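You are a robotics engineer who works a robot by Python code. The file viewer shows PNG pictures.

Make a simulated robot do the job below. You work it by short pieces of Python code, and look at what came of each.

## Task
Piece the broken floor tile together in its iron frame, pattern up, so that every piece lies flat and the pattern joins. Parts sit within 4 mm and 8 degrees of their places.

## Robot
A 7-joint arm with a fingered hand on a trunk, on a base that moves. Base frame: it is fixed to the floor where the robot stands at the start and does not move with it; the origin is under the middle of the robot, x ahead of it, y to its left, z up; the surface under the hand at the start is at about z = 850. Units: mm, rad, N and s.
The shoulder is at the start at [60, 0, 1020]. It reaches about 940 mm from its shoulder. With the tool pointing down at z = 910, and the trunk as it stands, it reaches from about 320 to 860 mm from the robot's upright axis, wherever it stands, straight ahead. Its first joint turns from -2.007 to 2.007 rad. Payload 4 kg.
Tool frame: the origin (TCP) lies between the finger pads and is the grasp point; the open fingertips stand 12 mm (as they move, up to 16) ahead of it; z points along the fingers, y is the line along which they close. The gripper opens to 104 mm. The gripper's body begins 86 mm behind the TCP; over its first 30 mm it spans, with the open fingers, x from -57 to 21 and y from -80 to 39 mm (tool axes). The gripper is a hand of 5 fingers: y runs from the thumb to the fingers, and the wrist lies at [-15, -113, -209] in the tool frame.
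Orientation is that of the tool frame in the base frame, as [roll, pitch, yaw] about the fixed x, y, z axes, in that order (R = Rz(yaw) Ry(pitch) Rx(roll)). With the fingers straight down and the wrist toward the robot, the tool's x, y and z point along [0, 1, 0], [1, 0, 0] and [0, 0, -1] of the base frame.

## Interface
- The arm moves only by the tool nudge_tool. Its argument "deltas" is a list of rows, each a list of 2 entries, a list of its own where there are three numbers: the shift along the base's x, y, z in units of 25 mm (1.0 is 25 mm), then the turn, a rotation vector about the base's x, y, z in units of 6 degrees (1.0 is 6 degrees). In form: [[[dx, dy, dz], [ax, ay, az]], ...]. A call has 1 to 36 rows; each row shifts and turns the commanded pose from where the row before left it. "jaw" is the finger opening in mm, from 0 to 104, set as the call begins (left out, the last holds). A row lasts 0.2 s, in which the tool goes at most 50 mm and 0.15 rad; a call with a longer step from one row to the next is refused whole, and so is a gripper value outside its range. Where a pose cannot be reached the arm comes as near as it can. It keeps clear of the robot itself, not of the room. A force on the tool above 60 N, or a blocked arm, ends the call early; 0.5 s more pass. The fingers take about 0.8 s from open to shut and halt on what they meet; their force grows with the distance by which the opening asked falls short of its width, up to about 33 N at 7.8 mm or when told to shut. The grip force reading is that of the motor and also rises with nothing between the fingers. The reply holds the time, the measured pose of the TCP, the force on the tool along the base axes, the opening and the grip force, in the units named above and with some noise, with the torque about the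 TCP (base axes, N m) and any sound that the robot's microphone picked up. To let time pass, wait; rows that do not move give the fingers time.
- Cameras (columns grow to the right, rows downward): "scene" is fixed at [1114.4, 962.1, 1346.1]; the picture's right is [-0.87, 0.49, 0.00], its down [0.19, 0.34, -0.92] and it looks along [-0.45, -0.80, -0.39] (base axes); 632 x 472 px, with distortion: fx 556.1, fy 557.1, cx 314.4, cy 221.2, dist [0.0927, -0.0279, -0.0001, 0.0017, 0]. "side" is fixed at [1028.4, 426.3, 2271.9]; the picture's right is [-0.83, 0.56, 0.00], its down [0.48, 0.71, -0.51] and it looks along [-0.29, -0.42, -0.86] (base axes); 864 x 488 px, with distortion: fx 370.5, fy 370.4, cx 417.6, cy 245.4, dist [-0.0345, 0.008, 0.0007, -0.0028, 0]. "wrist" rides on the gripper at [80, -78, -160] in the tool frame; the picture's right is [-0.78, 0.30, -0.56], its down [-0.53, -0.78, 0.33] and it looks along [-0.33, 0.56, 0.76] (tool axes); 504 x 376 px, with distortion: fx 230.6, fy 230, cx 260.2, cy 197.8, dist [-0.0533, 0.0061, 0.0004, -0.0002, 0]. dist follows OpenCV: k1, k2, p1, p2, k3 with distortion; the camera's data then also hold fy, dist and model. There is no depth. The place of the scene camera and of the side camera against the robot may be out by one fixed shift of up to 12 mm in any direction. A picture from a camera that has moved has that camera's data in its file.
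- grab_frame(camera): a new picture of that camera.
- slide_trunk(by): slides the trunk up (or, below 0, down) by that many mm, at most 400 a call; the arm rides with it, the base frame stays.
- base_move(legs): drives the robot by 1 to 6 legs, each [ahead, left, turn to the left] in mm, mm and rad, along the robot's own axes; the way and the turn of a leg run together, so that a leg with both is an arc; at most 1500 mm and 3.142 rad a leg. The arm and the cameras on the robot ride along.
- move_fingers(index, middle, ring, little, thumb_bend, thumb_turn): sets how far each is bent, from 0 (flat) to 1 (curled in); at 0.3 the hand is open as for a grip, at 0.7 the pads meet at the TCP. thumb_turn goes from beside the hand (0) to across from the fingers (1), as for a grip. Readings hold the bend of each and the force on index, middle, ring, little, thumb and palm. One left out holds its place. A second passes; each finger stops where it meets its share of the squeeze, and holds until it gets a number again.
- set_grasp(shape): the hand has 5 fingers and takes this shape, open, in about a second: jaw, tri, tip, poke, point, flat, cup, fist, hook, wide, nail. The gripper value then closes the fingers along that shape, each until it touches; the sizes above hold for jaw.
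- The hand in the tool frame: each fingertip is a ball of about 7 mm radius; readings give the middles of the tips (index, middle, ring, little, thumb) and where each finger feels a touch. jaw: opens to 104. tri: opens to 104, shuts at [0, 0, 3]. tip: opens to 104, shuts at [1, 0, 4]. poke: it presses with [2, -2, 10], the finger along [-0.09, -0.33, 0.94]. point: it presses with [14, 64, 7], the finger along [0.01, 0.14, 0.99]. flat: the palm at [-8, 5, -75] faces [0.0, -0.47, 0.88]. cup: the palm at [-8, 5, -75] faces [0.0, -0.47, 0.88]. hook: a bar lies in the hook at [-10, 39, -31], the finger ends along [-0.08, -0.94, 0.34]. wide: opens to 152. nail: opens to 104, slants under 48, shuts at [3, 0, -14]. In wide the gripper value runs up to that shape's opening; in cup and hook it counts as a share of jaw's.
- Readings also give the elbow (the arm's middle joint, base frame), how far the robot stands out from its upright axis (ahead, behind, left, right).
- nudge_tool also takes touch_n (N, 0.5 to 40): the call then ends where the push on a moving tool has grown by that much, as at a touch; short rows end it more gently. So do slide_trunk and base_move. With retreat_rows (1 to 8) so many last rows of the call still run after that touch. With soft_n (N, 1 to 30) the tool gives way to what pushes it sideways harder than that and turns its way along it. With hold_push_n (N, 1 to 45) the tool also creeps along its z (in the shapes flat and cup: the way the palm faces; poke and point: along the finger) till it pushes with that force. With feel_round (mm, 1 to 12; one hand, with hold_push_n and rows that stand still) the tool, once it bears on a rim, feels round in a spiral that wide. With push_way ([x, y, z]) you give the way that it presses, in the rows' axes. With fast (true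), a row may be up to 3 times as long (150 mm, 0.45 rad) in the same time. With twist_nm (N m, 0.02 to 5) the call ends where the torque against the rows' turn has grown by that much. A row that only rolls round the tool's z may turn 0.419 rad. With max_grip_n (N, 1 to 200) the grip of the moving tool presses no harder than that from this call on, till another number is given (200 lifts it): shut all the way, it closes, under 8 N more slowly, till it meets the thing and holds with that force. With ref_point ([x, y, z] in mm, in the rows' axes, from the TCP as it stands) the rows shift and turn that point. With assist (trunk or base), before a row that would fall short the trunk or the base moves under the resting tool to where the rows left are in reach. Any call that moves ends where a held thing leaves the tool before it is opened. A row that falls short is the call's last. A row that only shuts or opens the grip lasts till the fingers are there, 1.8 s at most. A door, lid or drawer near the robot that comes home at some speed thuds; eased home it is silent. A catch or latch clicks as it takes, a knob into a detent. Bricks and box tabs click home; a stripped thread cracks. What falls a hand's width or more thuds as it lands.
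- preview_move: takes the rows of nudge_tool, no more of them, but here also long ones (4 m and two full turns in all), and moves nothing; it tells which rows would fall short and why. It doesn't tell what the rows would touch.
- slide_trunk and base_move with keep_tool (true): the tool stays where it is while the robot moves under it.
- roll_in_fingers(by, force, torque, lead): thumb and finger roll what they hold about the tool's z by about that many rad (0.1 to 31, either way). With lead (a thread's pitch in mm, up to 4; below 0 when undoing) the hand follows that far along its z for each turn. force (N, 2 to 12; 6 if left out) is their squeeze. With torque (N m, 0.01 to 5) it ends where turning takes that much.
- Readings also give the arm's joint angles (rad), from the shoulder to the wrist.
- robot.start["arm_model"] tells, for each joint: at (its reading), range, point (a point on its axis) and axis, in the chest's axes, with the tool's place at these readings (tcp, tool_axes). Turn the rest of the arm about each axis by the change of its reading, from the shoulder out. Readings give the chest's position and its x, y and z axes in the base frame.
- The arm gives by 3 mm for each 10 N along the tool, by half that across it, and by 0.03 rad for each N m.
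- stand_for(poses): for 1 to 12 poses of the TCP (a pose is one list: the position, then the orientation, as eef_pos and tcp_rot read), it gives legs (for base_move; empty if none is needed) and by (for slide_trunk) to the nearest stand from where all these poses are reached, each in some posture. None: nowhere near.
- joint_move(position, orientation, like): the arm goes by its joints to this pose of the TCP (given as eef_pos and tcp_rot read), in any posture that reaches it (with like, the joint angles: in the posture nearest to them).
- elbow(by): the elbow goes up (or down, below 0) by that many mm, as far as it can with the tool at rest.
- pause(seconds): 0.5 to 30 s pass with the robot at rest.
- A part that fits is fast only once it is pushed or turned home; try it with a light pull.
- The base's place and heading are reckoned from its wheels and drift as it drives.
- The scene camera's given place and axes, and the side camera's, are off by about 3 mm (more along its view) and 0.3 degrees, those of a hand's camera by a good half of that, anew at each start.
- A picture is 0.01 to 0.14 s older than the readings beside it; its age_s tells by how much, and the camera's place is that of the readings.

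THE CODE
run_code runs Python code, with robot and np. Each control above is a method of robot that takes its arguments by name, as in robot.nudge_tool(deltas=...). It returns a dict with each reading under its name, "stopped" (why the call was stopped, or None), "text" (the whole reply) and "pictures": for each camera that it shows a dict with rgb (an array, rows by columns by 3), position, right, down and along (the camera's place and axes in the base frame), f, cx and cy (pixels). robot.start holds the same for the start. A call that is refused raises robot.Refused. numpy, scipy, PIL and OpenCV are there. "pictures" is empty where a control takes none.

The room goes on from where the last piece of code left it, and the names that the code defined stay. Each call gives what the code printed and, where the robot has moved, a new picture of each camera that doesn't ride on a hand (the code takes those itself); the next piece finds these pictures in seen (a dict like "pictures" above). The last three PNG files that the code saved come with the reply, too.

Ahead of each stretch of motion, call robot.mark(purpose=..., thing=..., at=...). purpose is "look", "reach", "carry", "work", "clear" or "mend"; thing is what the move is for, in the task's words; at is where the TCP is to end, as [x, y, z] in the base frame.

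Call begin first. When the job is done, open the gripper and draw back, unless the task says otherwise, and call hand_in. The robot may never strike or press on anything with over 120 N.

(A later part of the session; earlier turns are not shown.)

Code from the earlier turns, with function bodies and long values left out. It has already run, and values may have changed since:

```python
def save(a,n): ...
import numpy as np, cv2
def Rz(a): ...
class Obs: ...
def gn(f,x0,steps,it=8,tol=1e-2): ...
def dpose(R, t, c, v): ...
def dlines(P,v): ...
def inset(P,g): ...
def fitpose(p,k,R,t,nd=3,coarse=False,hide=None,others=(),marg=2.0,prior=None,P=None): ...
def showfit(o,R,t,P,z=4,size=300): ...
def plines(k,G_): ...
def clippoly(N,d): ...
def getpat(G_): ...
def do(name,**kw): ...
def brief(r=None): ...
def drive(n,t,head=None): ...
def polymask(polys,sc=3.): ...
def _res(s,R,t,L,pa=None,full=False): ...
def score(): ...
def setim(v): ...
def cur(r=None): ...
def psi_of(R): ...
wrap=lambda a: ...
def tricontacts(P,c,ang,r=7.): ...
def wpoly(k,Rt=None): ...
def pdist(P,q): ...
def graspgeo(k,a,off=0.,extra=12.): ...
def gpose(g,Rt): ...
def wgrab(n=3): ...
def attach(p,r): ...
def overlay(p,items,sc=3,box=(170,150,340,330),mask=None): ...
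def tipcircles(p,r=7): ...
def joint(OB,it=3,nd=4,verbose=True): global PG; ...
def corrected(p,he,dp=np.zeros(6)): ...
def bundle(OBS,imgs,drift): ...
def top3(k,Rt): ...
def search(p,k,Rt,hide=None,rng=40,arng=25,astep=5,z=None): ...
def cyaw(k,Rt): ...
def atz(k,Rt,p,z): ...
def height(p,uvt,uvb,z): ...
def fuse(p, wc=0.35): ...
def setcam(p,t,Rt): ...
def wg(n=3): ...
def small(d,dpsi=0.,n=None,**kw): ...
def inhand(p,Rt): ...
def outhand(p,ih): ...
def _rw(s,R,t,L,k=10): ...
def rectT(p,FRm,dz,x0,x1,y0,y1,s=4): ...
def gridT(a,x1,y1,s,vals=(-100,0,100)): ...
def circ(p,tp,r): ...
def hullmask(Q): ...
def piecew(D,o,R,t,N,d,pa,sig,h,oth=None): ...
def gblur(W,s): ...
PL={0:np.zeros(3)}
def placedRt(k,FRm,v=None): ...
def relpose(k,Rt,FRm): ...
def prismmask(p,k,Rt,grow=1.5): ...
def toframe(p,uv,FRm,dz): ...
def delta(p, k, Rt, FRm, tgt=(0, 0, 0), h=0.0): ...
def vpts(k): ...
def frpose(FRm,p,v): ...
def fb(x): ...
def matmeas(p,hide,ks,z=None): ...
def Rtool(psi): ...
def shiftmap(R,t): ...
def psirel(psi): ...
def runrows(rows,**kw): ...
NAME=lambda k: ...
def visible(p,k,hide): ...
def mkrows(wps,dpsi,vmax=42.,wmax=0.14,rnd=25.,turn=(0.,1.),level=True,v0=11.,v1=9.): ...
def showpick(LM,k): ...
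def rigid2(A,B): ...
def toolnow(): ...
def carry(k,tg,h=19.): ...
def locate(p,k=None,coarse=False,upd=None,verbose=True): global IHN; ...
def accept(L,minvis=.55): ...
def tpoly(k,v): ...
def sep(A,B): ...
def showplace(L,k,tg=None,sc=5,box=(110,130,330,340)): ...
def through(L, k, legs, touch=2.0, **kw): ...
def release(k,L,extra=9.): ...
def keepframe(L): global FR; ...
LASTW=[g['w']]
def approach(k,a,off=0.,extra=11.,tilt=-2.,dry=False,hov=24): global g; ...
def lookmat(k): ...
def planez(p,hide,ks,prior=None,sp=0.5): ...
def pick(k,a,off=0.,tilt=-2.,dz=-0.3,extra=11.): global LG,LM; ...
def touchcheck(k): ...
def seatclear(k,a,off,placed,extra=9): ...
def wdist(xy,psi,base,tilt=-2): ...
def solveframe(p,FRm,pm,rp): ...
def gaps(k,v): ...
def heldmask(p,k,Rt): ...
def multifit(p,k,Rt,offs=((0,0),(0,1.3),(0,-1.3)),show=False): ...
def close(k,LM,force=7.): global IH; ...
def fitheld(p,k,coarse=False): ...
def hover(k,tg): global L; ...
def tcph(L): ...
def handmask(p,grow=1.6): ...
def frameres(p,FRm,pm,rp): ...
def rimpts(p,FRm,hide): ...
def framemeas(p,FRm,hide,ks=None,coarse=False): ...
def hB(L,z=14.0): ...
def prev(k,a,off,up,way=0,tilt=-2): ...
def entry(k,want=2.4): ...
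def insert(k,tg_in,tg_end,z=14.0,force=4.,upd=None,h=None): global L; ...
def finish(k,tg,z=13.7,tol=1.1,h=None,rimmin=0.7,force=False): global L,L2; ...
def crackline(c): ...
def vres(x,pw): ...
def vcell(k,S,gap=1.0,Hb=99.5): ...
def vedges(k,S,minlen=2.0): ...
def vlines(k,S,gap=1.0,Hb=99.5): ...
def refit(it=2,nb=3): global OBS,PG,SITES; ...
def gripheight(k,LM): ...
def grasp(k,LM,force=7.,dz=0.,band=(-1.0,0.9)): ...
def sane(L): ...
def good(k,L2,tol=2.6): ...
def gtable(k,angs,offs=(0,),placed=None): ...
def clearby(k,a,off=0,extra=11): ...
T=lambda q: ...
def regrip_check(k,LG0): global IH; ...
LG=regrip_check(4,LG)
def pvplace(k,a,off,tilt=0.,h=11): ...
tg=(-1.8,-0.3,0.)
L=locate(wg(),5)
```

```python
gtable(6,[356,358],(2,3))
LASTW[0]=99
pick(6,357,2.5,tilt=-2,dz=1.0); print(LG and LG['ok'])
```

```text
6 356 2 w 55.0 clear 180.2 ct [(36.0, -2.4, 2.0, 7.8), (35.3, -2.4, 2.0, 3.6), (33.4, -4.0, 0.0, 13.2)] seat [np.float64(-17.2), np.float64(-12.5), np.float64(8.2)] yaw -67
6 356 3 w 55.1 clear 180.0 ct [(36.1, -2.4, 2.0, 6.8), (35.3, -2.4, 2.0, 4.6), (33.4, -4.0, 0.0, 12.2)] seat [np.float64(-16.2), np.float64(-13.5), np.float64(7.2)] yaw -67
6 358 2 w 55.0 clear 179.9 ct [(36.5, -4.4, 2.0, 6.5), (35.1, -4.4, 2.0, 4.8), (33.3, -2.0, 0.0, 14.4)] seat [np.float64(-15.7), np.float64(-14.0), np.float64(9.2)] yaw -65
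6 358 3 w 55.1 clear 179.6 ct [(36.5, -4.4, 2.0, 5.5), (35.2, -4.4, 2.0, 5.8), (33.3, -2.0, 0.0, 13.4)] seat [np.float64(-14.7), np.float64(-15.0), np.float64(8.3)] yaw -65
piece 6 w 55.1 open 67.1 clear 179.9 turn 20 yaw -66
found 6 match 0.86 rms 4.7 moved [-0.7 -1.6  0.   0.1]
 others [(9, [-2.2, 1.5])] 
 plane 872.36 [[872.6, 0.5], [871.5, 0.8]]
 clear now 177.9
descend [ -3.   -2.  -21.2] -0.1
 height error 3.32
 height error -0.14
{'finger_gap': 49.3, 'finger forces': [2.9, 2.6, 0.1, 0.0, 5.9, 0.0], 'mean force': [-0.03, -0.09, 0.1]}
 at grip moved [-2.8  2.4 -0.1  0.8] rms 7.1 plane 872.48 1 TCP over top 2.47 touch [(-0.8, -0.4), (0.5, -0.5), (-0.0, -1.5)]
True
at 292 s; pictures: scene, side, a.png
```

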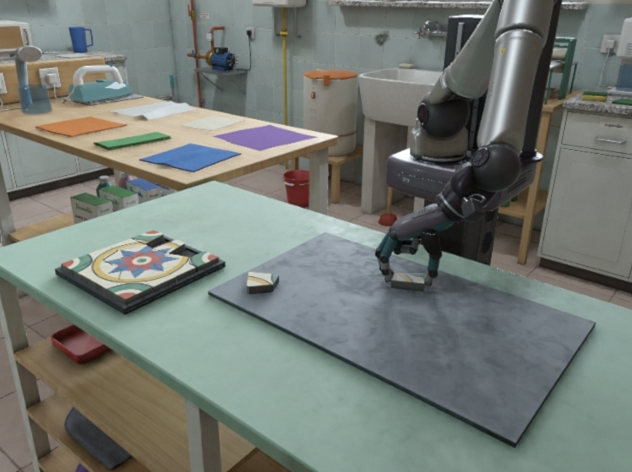

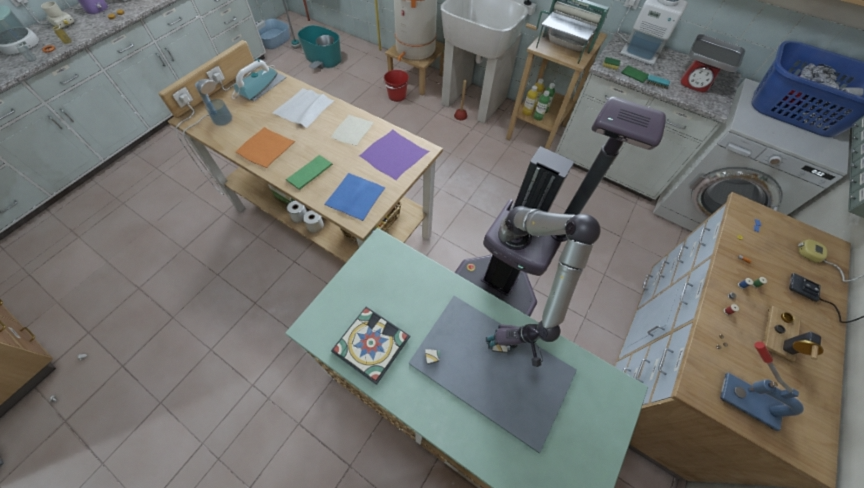

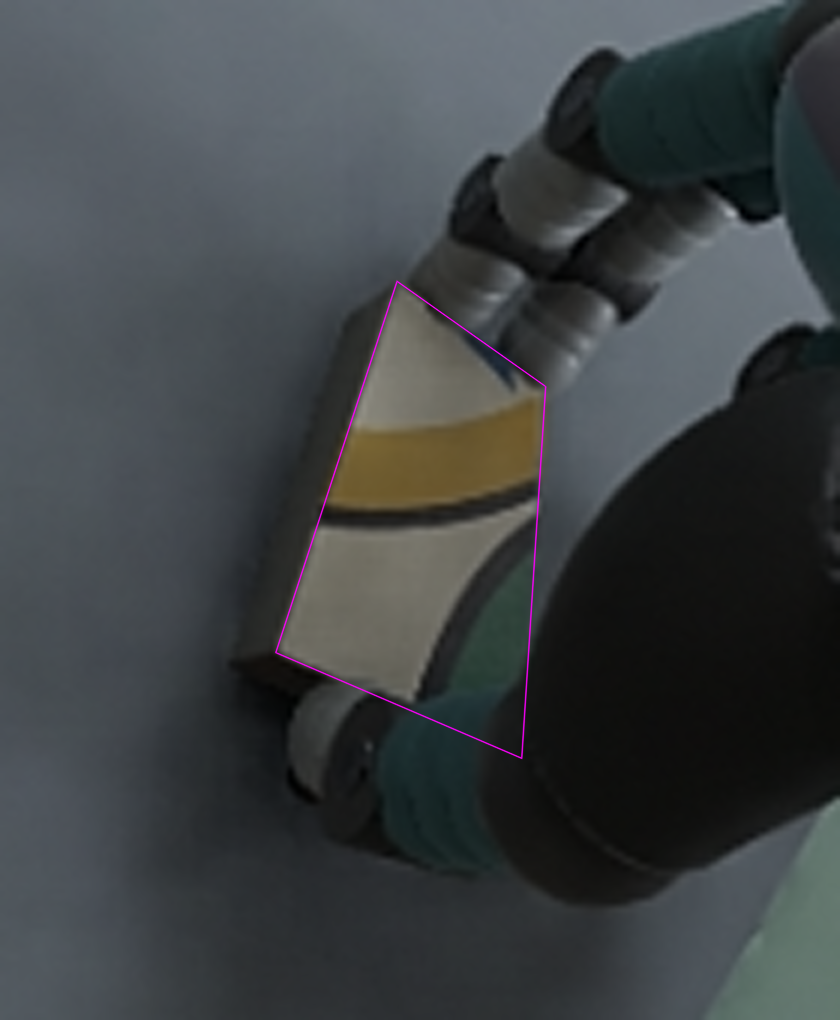

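```python
def slotline(k,x,js):
    ys=np.arange(-8,8,.1); m=[min(sep(tpoly(k,np.array([x,y,0.])),tpoly(j,PL[j])) for j in js) for y in ys]; i=int(np.argmax(m)); return (float(x),round(float(ys[i]),2),0.),round(float(m[i]),2)
for x in (-15,-5,0): print(slotline(6,x,[5,8]))
tg=slotline(6,-15,[5,8])[0]
hover(6,tg)
if sane(L):
    tg=slotline(6,-15,[5,8])[0]; t2=slotline(6,-7,[5,8])[0]
    insert(6,tg,t2,z=14.3)
```

```text
((-15.0, -2.0, 0.0), 2.43)
((-5.0, -1.2, 0.0), 1.48)
((0.0, -0.8, 0.0), 1.0)
carry turn 61 to yaw -4
{'eef_pos': [877.0, -92.8, 892.8], 'finger_gap': 48.7, 'finger forces': [3.9, 3.1, 0.1, 0.1, 6.9, 0.0], 'joint angles': [0.995, 1.009, 0.745, 1.309, -0.546, 0.415, -0.216]}
 in hand moved [ 0.25 -0.89  0.41] turned [ 0.   0.7 -0.2] rms 15.3
 frame fit [ 1.24  0.07 -0.58] [ 0.0007 -0.0022 -0.0017] rim pts 85 res 0.62
 placed 11: -1.1 1.0 -0.2d (e7 v1.0); 4: -0.6 1.0 -0.7d (e7 v1.0); 5: -0.1 -0.7 -0.2d (e9 v1.0); 13: -0.3 1.4 -0.2d (e8 v1.0); 3: 0.0 1.3 -0.2d (e9 v1.0); 14: 1.3 -0.0 0.1d (e8 v1.0); 0: 0.6 -0.2 -0.2d (e7 v1.0); 17: 0.7 1.0 -0.2d (e7 v1.0); 12: -0.4 0.2 -0.6d (e7 v1.0); 15: 0.3 1.6 0.1d (e7 v1.0); 16: 0.1 0.6 0.1d (e11 v1.0); 18: -0.3 1.3 -0.3d (e6 v0.5); 10: -0.5 1.8 0.8d (e11 v0.8); 7: 0.8 0.2 -0.8d (e10 v0.8); 8: -0.3 -0.8 1.3d (e7 v0.2)
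 held at [-18.72  -0.92] -0.02 h 18.54
{8: 4.2, 5: 1.4, 'near': -17.2} {8: 2.5, 5: 2.5, 'near': -13.5} TCP over tops 21.4
at 297 s; pictures: scene, side, a.png
```

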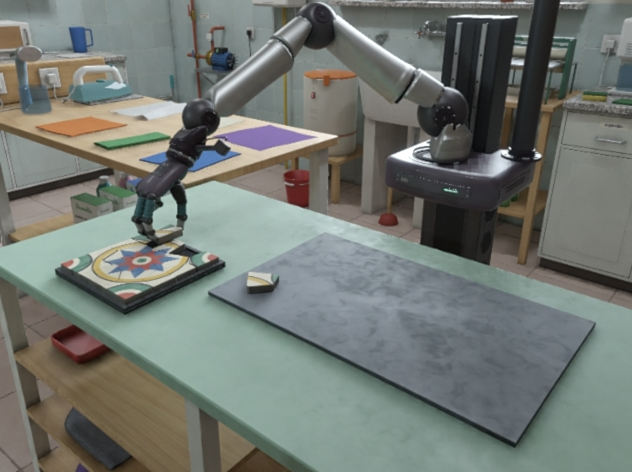

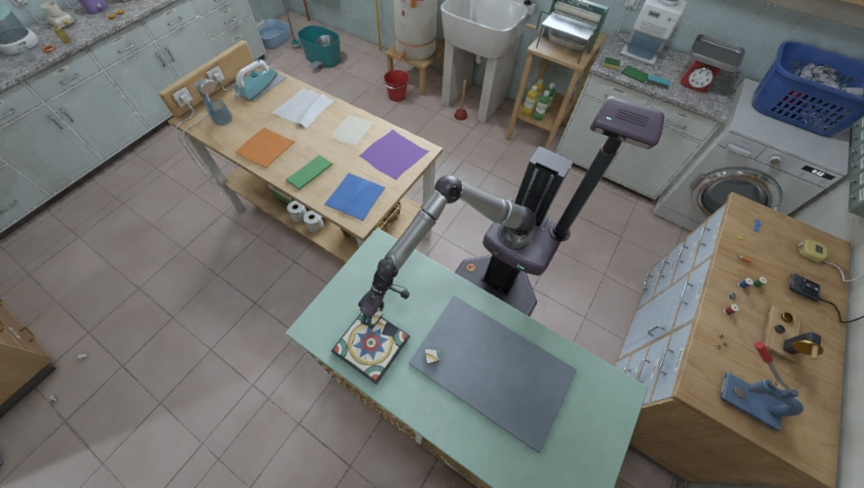

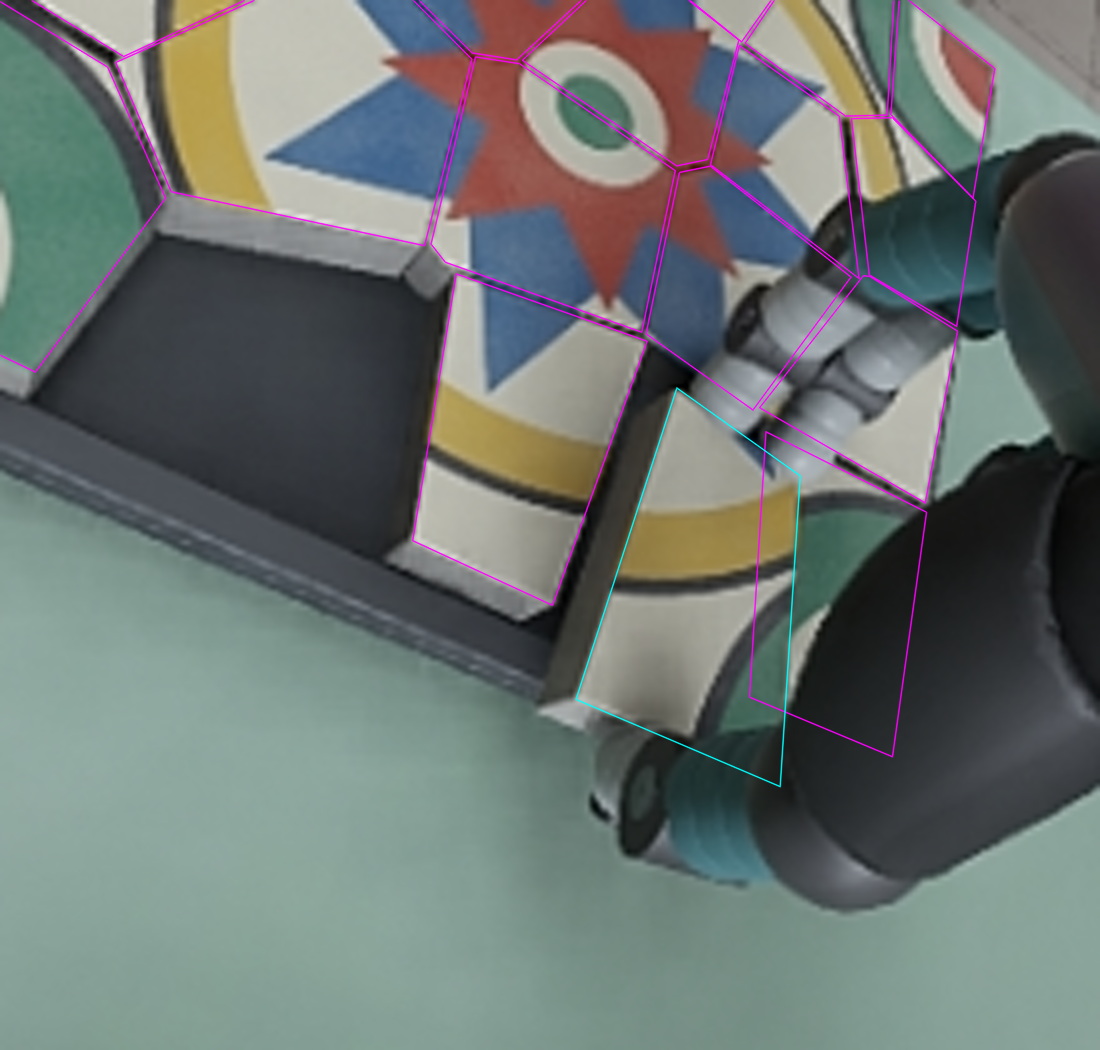

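```python
PL[8]=np.array([0.1,-1.0,0.004])
tg=slotline(6,-16,[5,8])[0]; t2=slotline(6,-6,[5,8])[0]
insert(6,tg,t2,z=14.4)
```

```text
{'eef_pos': [890.6, -90.7, 887.7], 'finger_gap': 49.7, 'contact_force': [0.3, 0.2, -0.2], 'finger forces': [2.5, 1.8, 0.0, 0.1, 4.4, 0.1], 'touch': [[8.8, 23.6, 4.2], [-7.7, 22.7, 3.6], None, None, [1.4, -30.8, 2.2]]}
 in hand moved [ 0.48 -1.2   0.55] turned [-0.4  0.4  0.3] rms 13.8
 frame fit [1.78 0.09 0.12] [-0.0001 -0.0028 -0.0007] rim pts 89 res 0.49
 placed 11: -1.0 0.9 -0.3d (e7 v1.0); 4: -0.5 1.0 -0.8d (e8 v1.0); 5: -0.1 -0.6 -0.2d (e8 v1.0); 13: -0.2 1.5 -0.1d (e6 v1.0); 3: 0.1 1.4 -0.2d (e10 v1.0); 14: 1.3 -0.0 0.0d (e7 v1.0); 0: 0.7 -0.1 -0.2d (e8 v1.0); 17: 0.8 1.1 -0.1d (e7 v1.0); 12: -0.3 0.3 -0.6d (e7 v1.0); 15: 0.3 1.6 0.0d (e6 v1.0); 16: 0.1 0.7 0.1d (e8 v1.0); 10: -0.5 1.8 0.9d (e8 v0.7); 18: -0.3 1.4 -0.6d (e6 v0.4); 2: 1.5 0.0 -1.7d (e11 v0.4); 7: 0.8 0.3 -0.7d (e8 v0.7)
 held at [-6.23 -2.03] -0.49 h 12.57
{18: 6.5, 8: 0.8, 5: 2.4, 'near': -4.9} TCP over tops 15.6
at 298 s; pictures: scene, side, a.png
```

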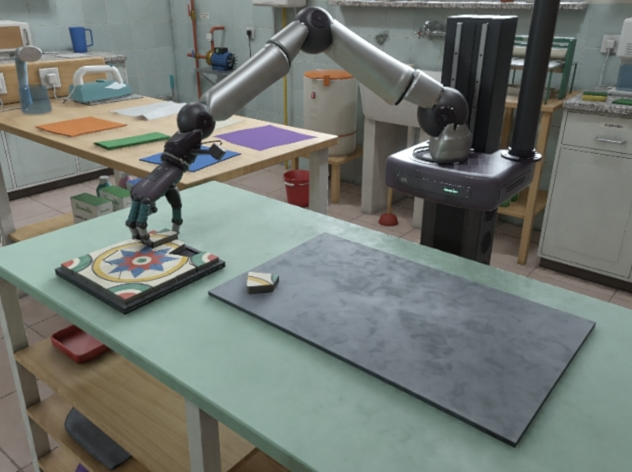

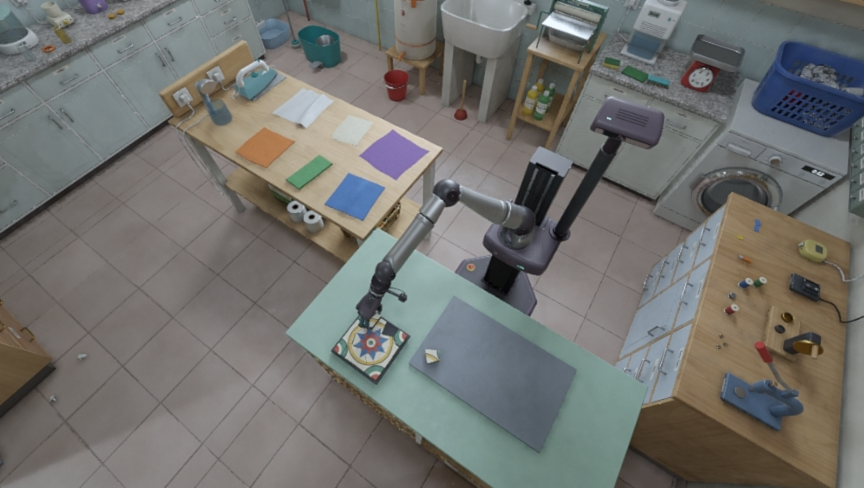

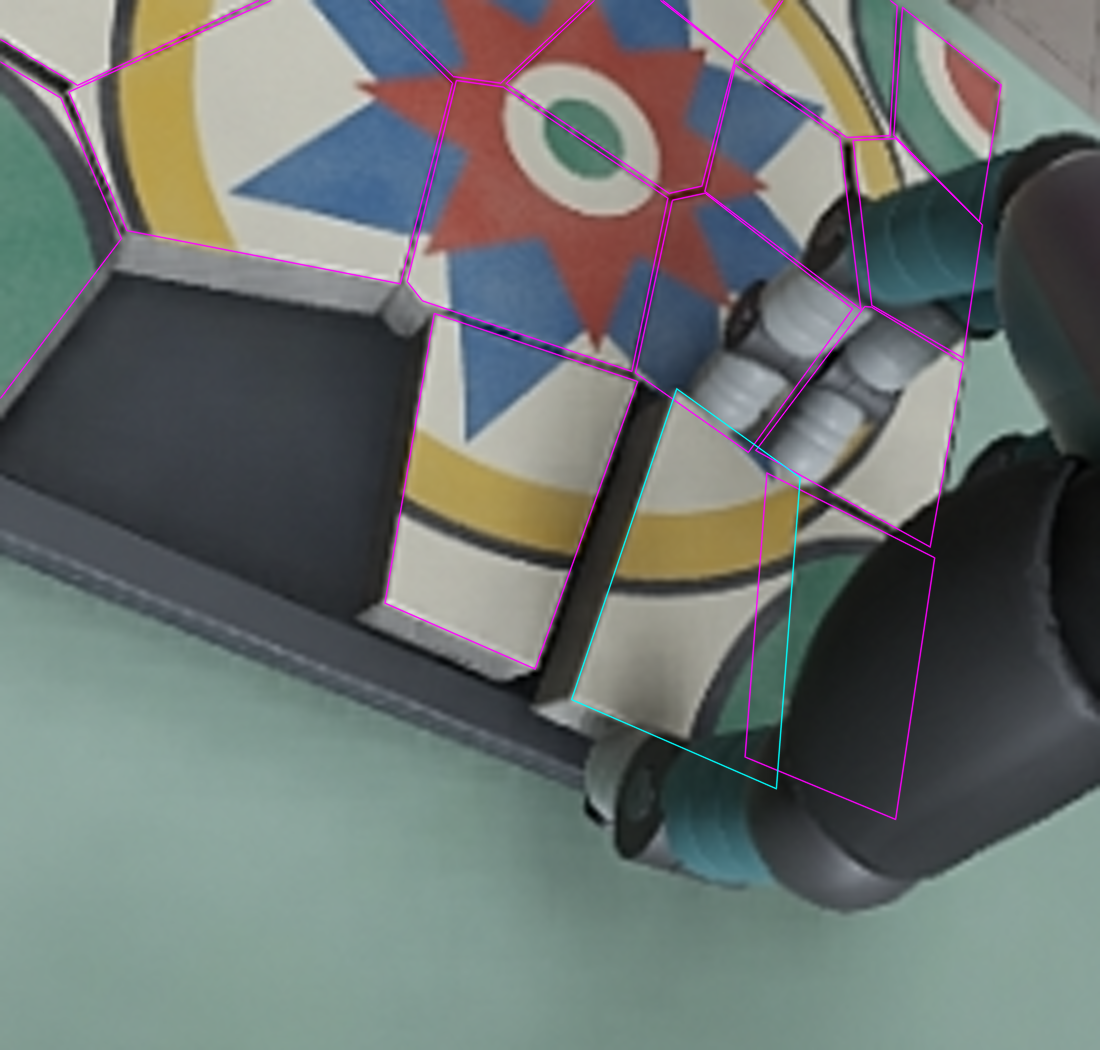

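```python
h_=hB(L,14.3)
r=through(L,6,[((-4.8,-1.2,0),h_,1),((-0.2,-0.7,0),h_,2)],touch=2.0)
L=locate(wg(),6); accept(L); keepframe(L); print(gaps(6,L['v']),'TCP over tops',round(tcph(L),1)); save(showplace(L,6),'a.png')
```

```text
{'eef_pos': [895.3, -87.1, 886.2], 'finger_gap': 49.8, 'contact_force': [0.2, 0.8, -0.4], 'finger forces': [2.2, 1.6, 0.1, 0.0, 4.3, 0.1], 'touch': [[8.5, 23.6, 4.2], [-7.5, 22.6, 3.3], None, None, [0.0, -31.3, 2.9]]}
 in hand moved [ 0.14 -1.39  0.49] turned [-0.4  0.3 -0.3] rms 14.4
 frame fit [ 1.47 -0.29  0.33] [-0.0003 -0.0048 -0.0013] rim pts 90 res 0.52
 placed 11: -1.0 0.9 -0.3d (e7 v1.0); 4: -0.5 1.1 -0.8d (e7 v1.0); 5: -0.1 -0.6 -0.2d (e7 v0.9); 3: 0.1 1.4 -0.2d (e9 v1.0); 13: -0.1 1.5 -0.0d (e5 v1.0); 14: 1.4 -0.0 0.0d (e7 v1.0); 0: 0.7 -0.0 -0.2d (e7 v1.0); 17: 0.9 1.1 -0.1d (e6 v1.0); 12: -0.2 0.4 -0.5d (e6 v1.0); 15: 0.4 1.7 0.0d (e8 v1.0); 16: 0.1 0.8 0.2d (e8 v1.0); 2: 1.4 0.1 -2.0d (e7 v0.5); 10: -0.4 1.9 0.9d (e7 v0.6); 18: -0.3 1.4 -0.5d (e6 v0.3); 7: 0.7 0.1 -0.1d (e7 v0.6)
 held at [-0.49 -0.98] 0.6 h 11.11
{3: 2.7, 18: 0.9, 2: 2.3, 8: 0.9, 5: 0.9, 'near': 0.8} TCP over tops 14.1
at 299 s; pictures: scene, side, a.png
```

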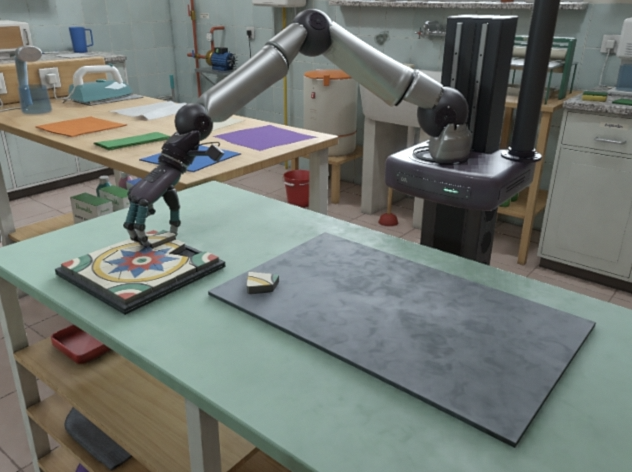

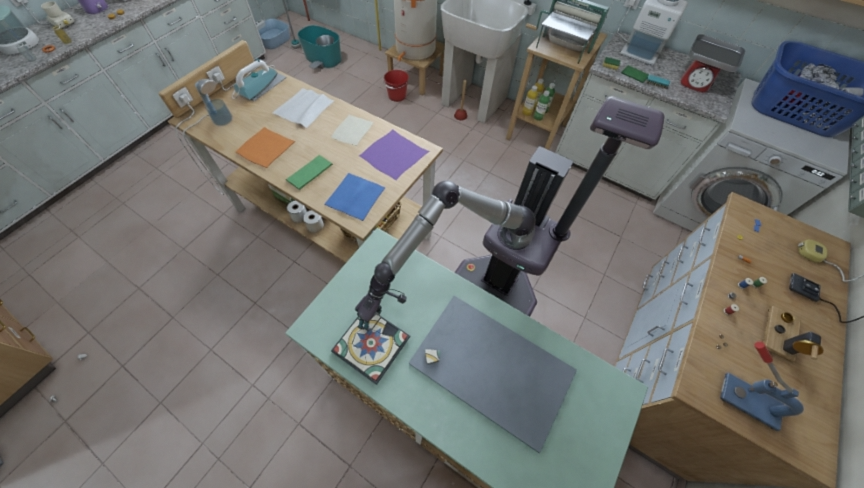

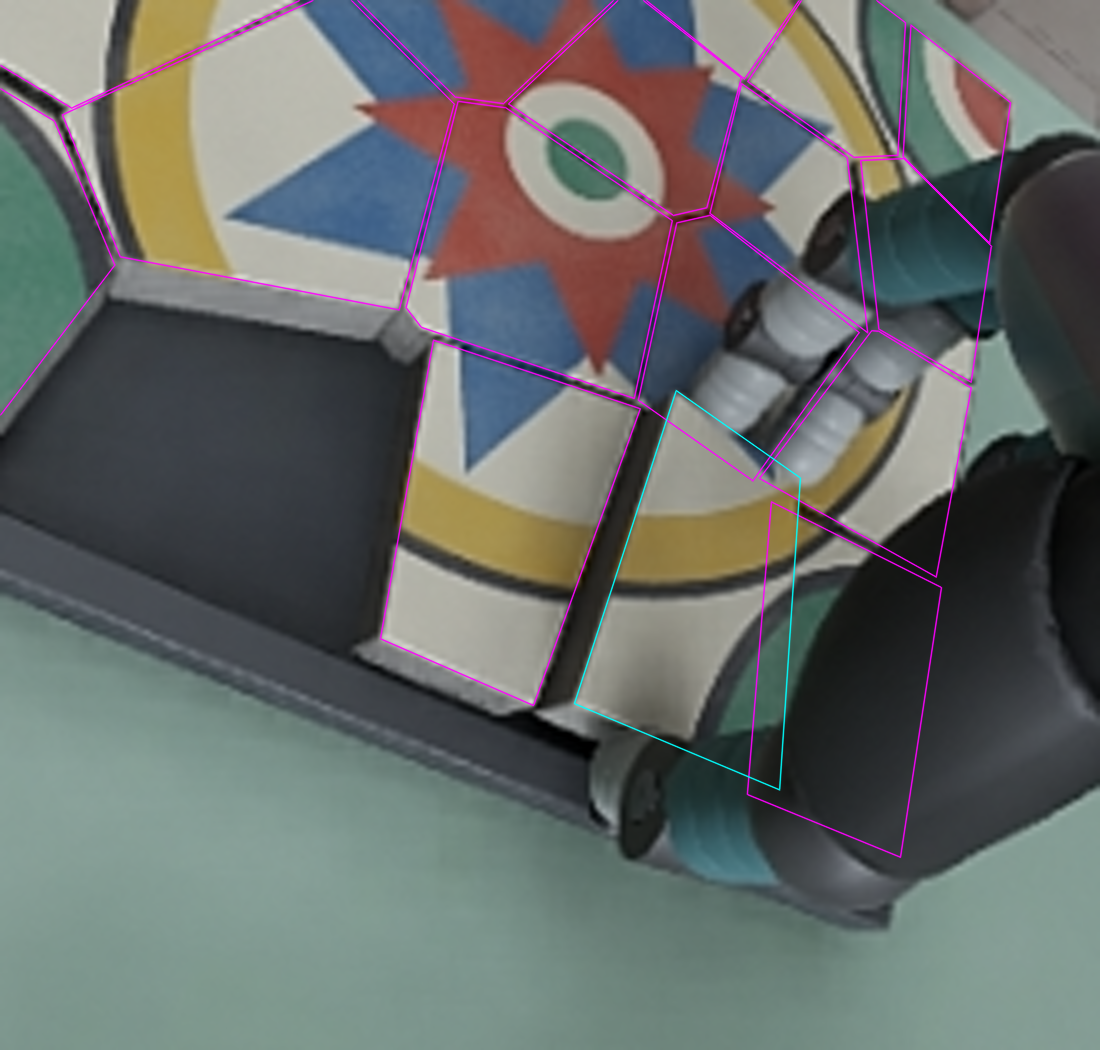

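```python
finish(6,np.array((0.05,-0.8,0)),z=14.3,rimmin=0.9)
```

```text
{'eef_pos': [897.7, -86.3, 885.9], 'finger_gap': 50.7, 'contact_force': [-1.6, 0.1, -1.4], 'finger forces': [1.8, 1.6, 0.0, 0.0, 4.7, 0.1], 'touch': [[8.7, 23.6, 4.0], [-9.5, 23.3, 4.0], None, None, [0.6, -31.3, 3.8]]}
 in hand moved [-0.07 -1.7   0.53] turned [-0.3  0.6 -0.6] rms 14.1
 frame fit [ 0.87 -0.44  0.22] [ 0.     -0.0064 -0.0007] rim pts 92 res 0.62
 placed 11: -1.0 0.9 -0.3d (e7 v1.0); 4: -0.4 1.1 -0.8d (e8 v1.0); 5: -0.1 -0.6 -0.2d (e8 v0.9); 3: 0.1 1.4 -0.2d (e9 v1.0); 13: -0.1 1.5 -0.0d (e7 v1.0); 14: 1.4 -0.0 0.2d (e8 v1.0); 0: 0.8 -0.1 -0.2d (e8 v1.0); 17: 0.9 1.1 -0.2d (e6 v1.0); 12: -0.2 0.5 -0.4d (e7 v1.0); 15: 0.4 1.8 0.1d (e7 v1.0); 16: 0.2 0.9 0.2d (e8 v1.0); 2: 1.4 0.3 -1.9d (e7 v0.5); 10: 0.8 1.8 1.4d (e7 v0.6); 18: 1.4 1.5 0.1d (e4 v0.3); 7: 0.6 0.5 -0.3d (e7 v0.5)
 held at [ 1.22 -1.04] 0.52 h 10.64
{3: 2.9, 18: -0.8, 2: 0.6, 8: 0.6, 5: 1.1, 'near': 2.6} TCP over tops 13.7
NOT RELEASED
at 300 s; pictures: scene, side, a.png
```

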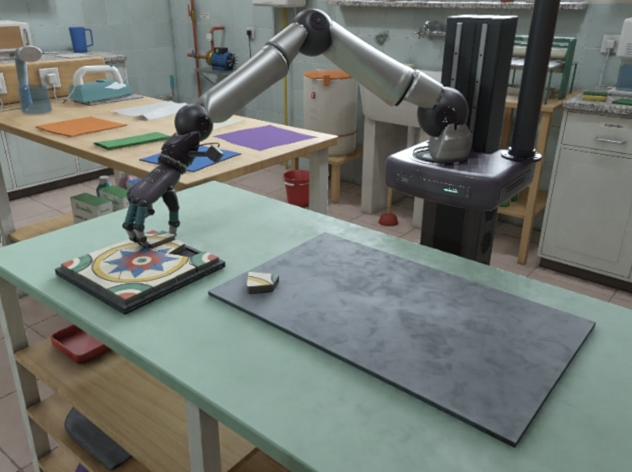

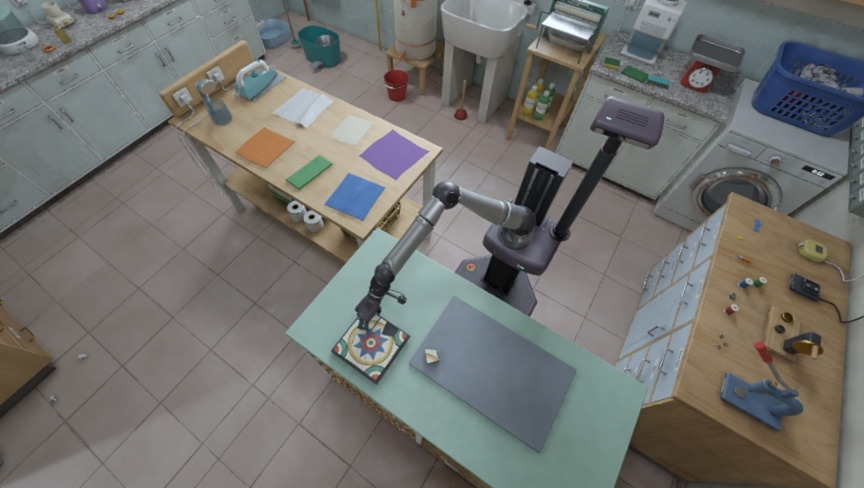

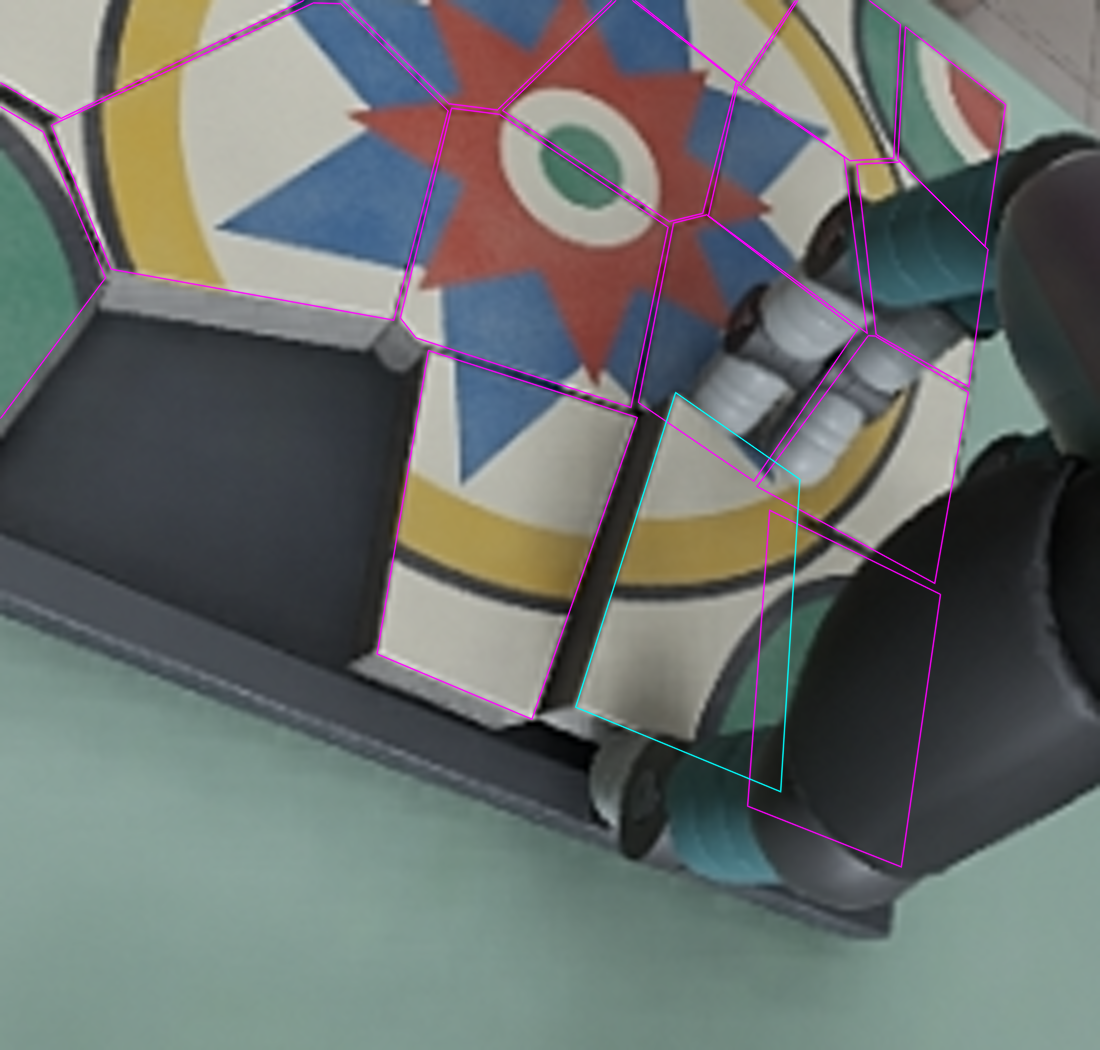

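```python
PL[18]=np.array([1.2,1.4,0.]); PL[10]=np.array([0.7,1.8,0.02])
finish(6,None)
```

```text
{3: 2.9, 18: 0.7, 2: 0.6, 8: 0.6, 5: 1.1, 'near': 2.6} TCP over tops 13.7
 frame fit [ 0.43 -0.33  0.11] [-0.0003 -0.0055 -0.0002] rim pts 90 res 0.46
 placed 11: -1.0 0.9 -0.3d (e6 v1.0); 4: -0.4 1.1 -0.8d (e8 v1.0); 5: -0.0 -0.5 -0.2d (e8 v1.0); 3: 0.1 1.5 -0.2d (e9 v1.0); 14: 1.5 0.0 0.1d (e8 v1.0); 13: -0.1 1.6 -0.1d (e6 v1.0); 0: 0.8 -0.0 -0.2d (e8 v1.0); 17: 1.0 1.1 -0.2d (e7 v1.0); 12: -0.2 0.6 -0.3d (e6 v1.0); 15: 0.4 1.8 0.2d (e7 v1.0); 2: 1.5 0.2 -1.8d (e10 v0.7); 16: 0.3 0.9 0.2d (e7 v0.9); 18: 1.1 1.3 0.1d (e10 v0.5); 10: 1.0 1.8 1.5d (e6 v0.5); 8: 0.1 -0.9 0.5d (e9 v0.2); 6: 0.4 -1.1 0.2d (e8 v0.8)
 release shift [-0.85 -0.03] -0.3 {3: 3.1, 18: 1.5, 2: 1.3, 8: 0.8, 5: 1.3, 'near': 1.8}
at 302 s; pictures: scene, side, a.png
```

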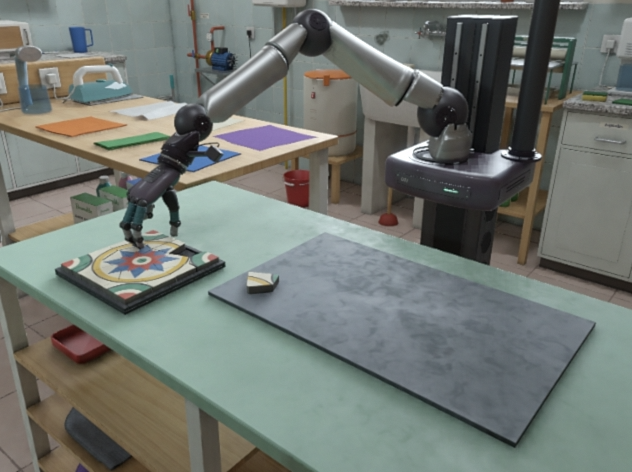

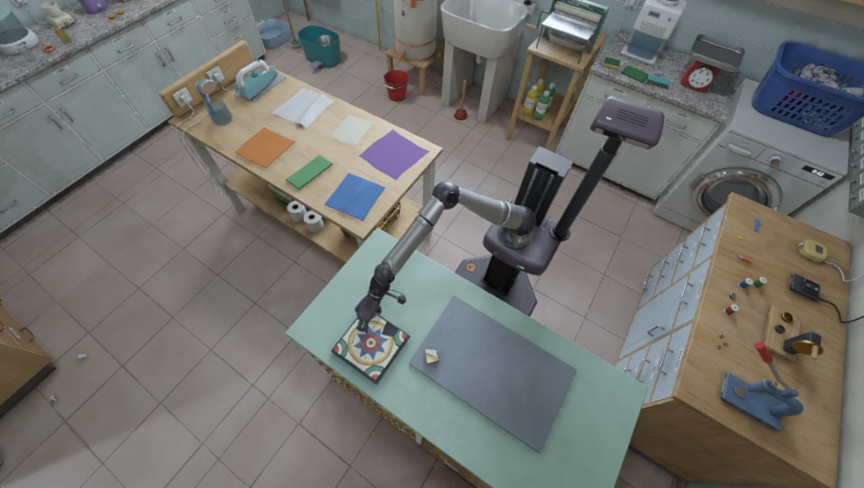

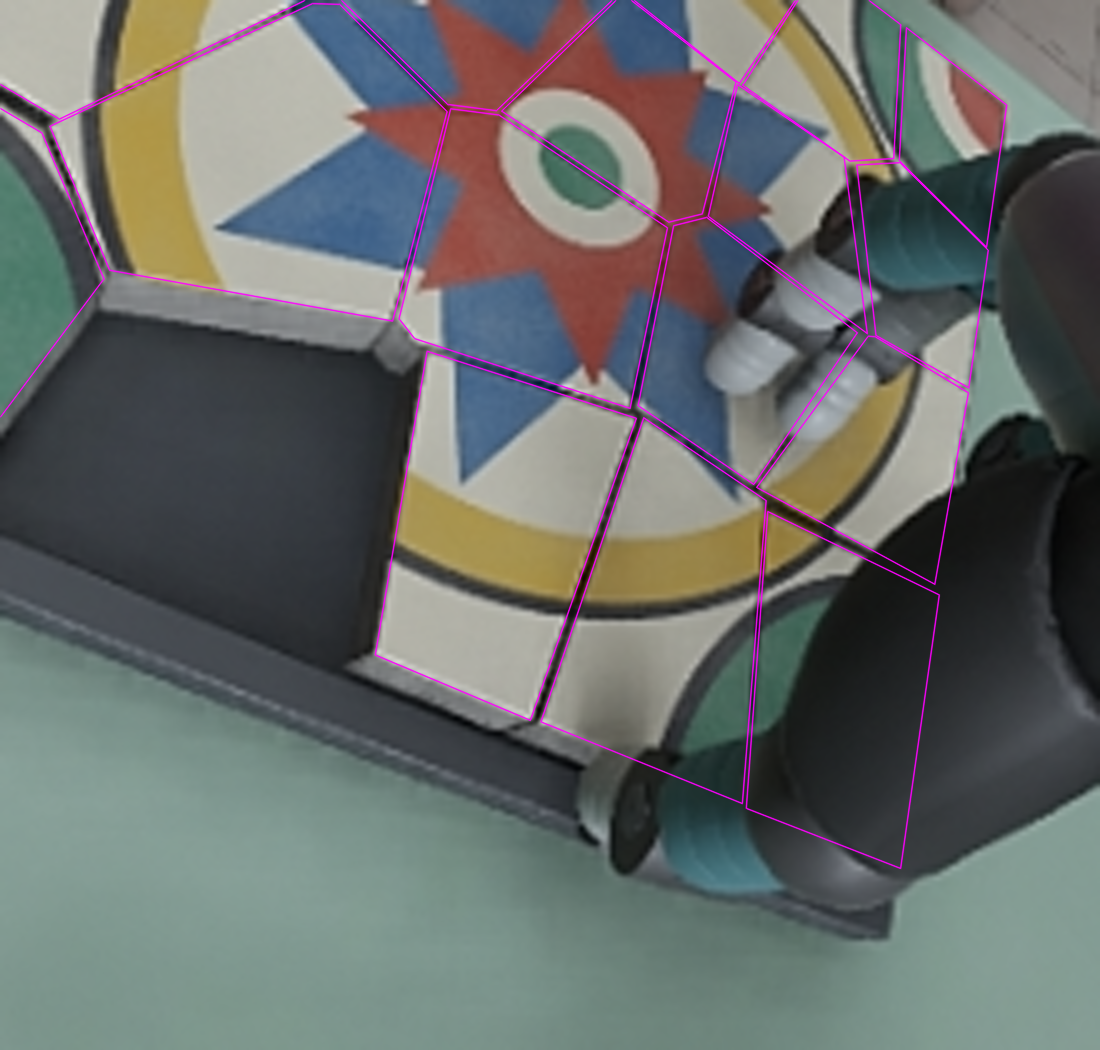

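```python
gtable(9,[10],(0,2))
pick(9,10.5,1.5,tilt=-2,dz=1.0); print(LG and LG['ok'])
```

```text
9 10 0 w 44.4 clear 99 ct [(28.2, 11.3, 3.0, 16.2), (31.7, 11.3, 3.0, 8.1), (28.4, 10.0, 0.0, 23.8)] seat [np.float64(-20.8), np.float64(-15.8), np.float64(18.6)] yaw 38
9 10 2 w 43.7 clear 99 ct [(27.8, 11.3, 3.0, 14.2), (31.3, 11.3, 3.0, 10.2), (28.1, 10.0, 0.0, 25.8)] seat [np.float64(-20.8), np.float64(-17.7), np.float64(20.6)] yaw 38
piece 9 w 43.8 open 58.2 clear 99 turn 43 yaw 38
found 9 match 0.92 rms 6.6 moved [ 2.4  0.2  0.  -0.3]
 others [] 
 plane 872.74 [[872.6, 0.5], [873.1, 0.8]]
 clear now 99
descend [  4.5   0.4 -23.8] -0.1
 height error 0.44
{'finger_gap': 38.9, 'finger forces': [3.0, 4.0, 0.0, 0.1, 7.0, 0.1], 'mean force': [-0.23, -0.02, -0.02]}
 at grip moved [-0.4 -0.7  0.1 -0.6] rms 9.4 plane 872.67 1 TCP over top 3.52 touch [(1.2, 0.7), (-0.4, 0.3), (1.3, 0.1)]
True
at 308 s; pictures: scene, side, a.png
```

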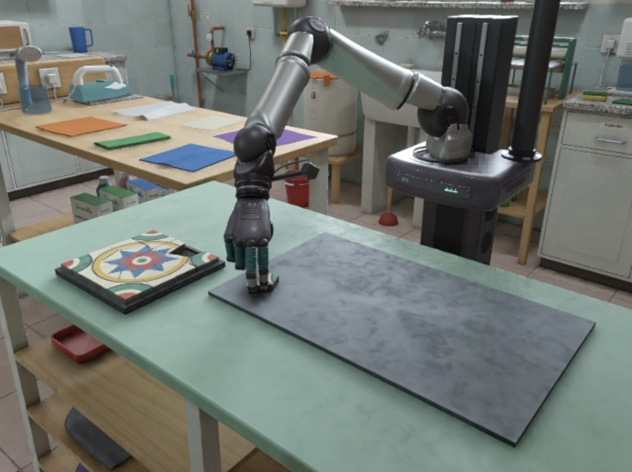

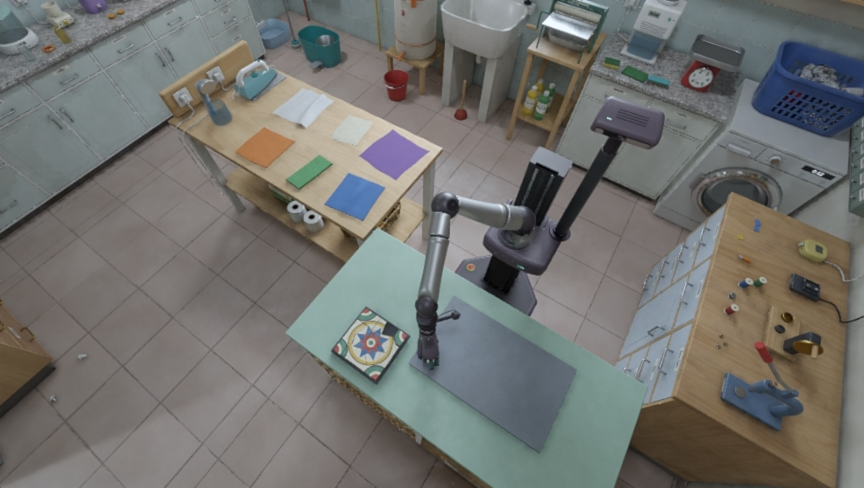

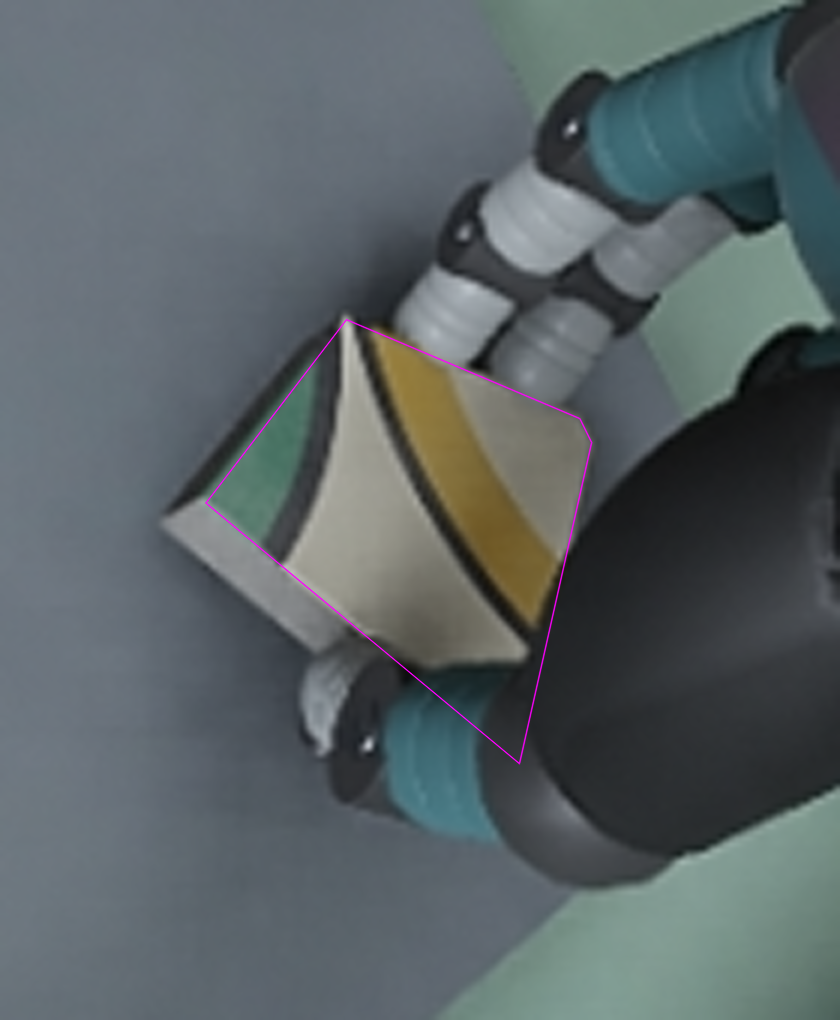

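```python
for x in (-9,-3,0): print(slotline(9,x,[5,11]))
print(gaps(9,slotline(9,0,[5,11])[0]))
tg=slotline(9,-9,[5,11])[0]
hover(9,tg)
if L['held']['rms']<17 and np.abs(L['held']['v'][4:]).max()<0.07 and 16<L['h']<24:
    tg=slotline(9,-9,[5,11])[0]; t2=slotline(9,-3.5,[5,11])[0]
    insert(9,tg,t2,z=14.5,force=5.)
```

```text
((-9.0, -0.7, 0.0), 2.85)
((-3.0, -0.1, 0.0), 2.02)
((0.0, 0.2, 0.0), 1.61)
{4: 0.7, 3: 0.5, 11: 1.6, 5: 1.6, 'near': 1.5}
carry turn -27 to yaw 11
{'eef_pos': [853.1, -24.8, 896.6], 'finger_gap': 39.0, 'finger forces': [3.1, 3.8, 0.1, 0.0, 7.0, 0.0], 'joint angles': [1.014, 1.038, 0.897, 1.377, -0.557, 0.469, -0.414]}
 in hand moved [-0.18 -0.29  0.01] turned [ 0.  -0.1 -0.4] rms 9.5
 frame fit [-0.21 -0.63  0.81] [-0.0013 -0.0016  0.005 ] rim pts 90 res 0.43
 placed 11: -0.7 0.9 -0.2d (e8 v1.0); 0: 0.9 0.0 0.1d (e7 v1.0); 14: 1.4 -0.0 0.2d (e7 v1.0); 8: 0.9 -1.4 0.3d (e5 v0.7); 17: 0.9 1.2 0.1d (e5 v1.0); 4: -0.2 1.2 -0.8d (e9 v0.5); 3: 0.7 1.4 0.1d (e4 v0.3); 13: 0.3 1.6 0.2d (e5 v0.3)
 held at [-8.76 -1.8 ] 0.75 h 19.8
{11: 3.8, 5: 1.5, 'near': -7.6} {11: 2.9, 5: 2.9, 'near': -7.5} TCP over tops 23.3
STOPPED nudge_tool stopped in row 5: the force on the tool changed by as much as was asked; the commanded pose now lies on the row's line, as far along as the tool got
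{'eef_pos': [856.8, -19.9, 885.2], 'finger_gap': 37.9, 'contact_force': [-2.1, -1.1, -0.4], 'finger forces': [4.3, 3.0, 0.0, 0.1, 6.0, 0.0], 'touch': [[9.3, 19.9, 5.8], [-10.4, 20.7, 4.3], None, None, [-0.9, -26.0, 2.6]]}
 in hand moved [-0.26 -1.09  0.2 ] turned [ 0.3  0.  -0.9] rms 10.2
 frame fit [-0.11 -0.04  0.68] [-0.0029  0.0003  0.0033] rim pts 90 res 0.37
 placed 11: -0.7 0.8 -0.1d (e7 v1.0); 14: 1.5 0.2 -0.2d (e7 v1.0); 0: 0.8 -0.0 0.3d (e7 v1.0); 8: 1.2 -1.5 0.3d (e5 v0.8); 17: 0.9 1.2 0.1d (e7 v1.0); 4: 0.4 1.5 -0.9d (e8 v0.4); 3: 0.7 1.7 -0.1d (e6 v0.4); 13: 0.2 1.6 -0.1d (e5 v0.3); 6: 0.9 -1.0 0.2d (e9 v0.2)
 held at [-5.71  0.11] 0.21 h 8.52
{4: 6.0, 3: 5.6, 11: 1.8, 5: 2.8, 'near': -4.3} TCP over tops 12.3
at 312 s; pictures: scene, side, a.png
```

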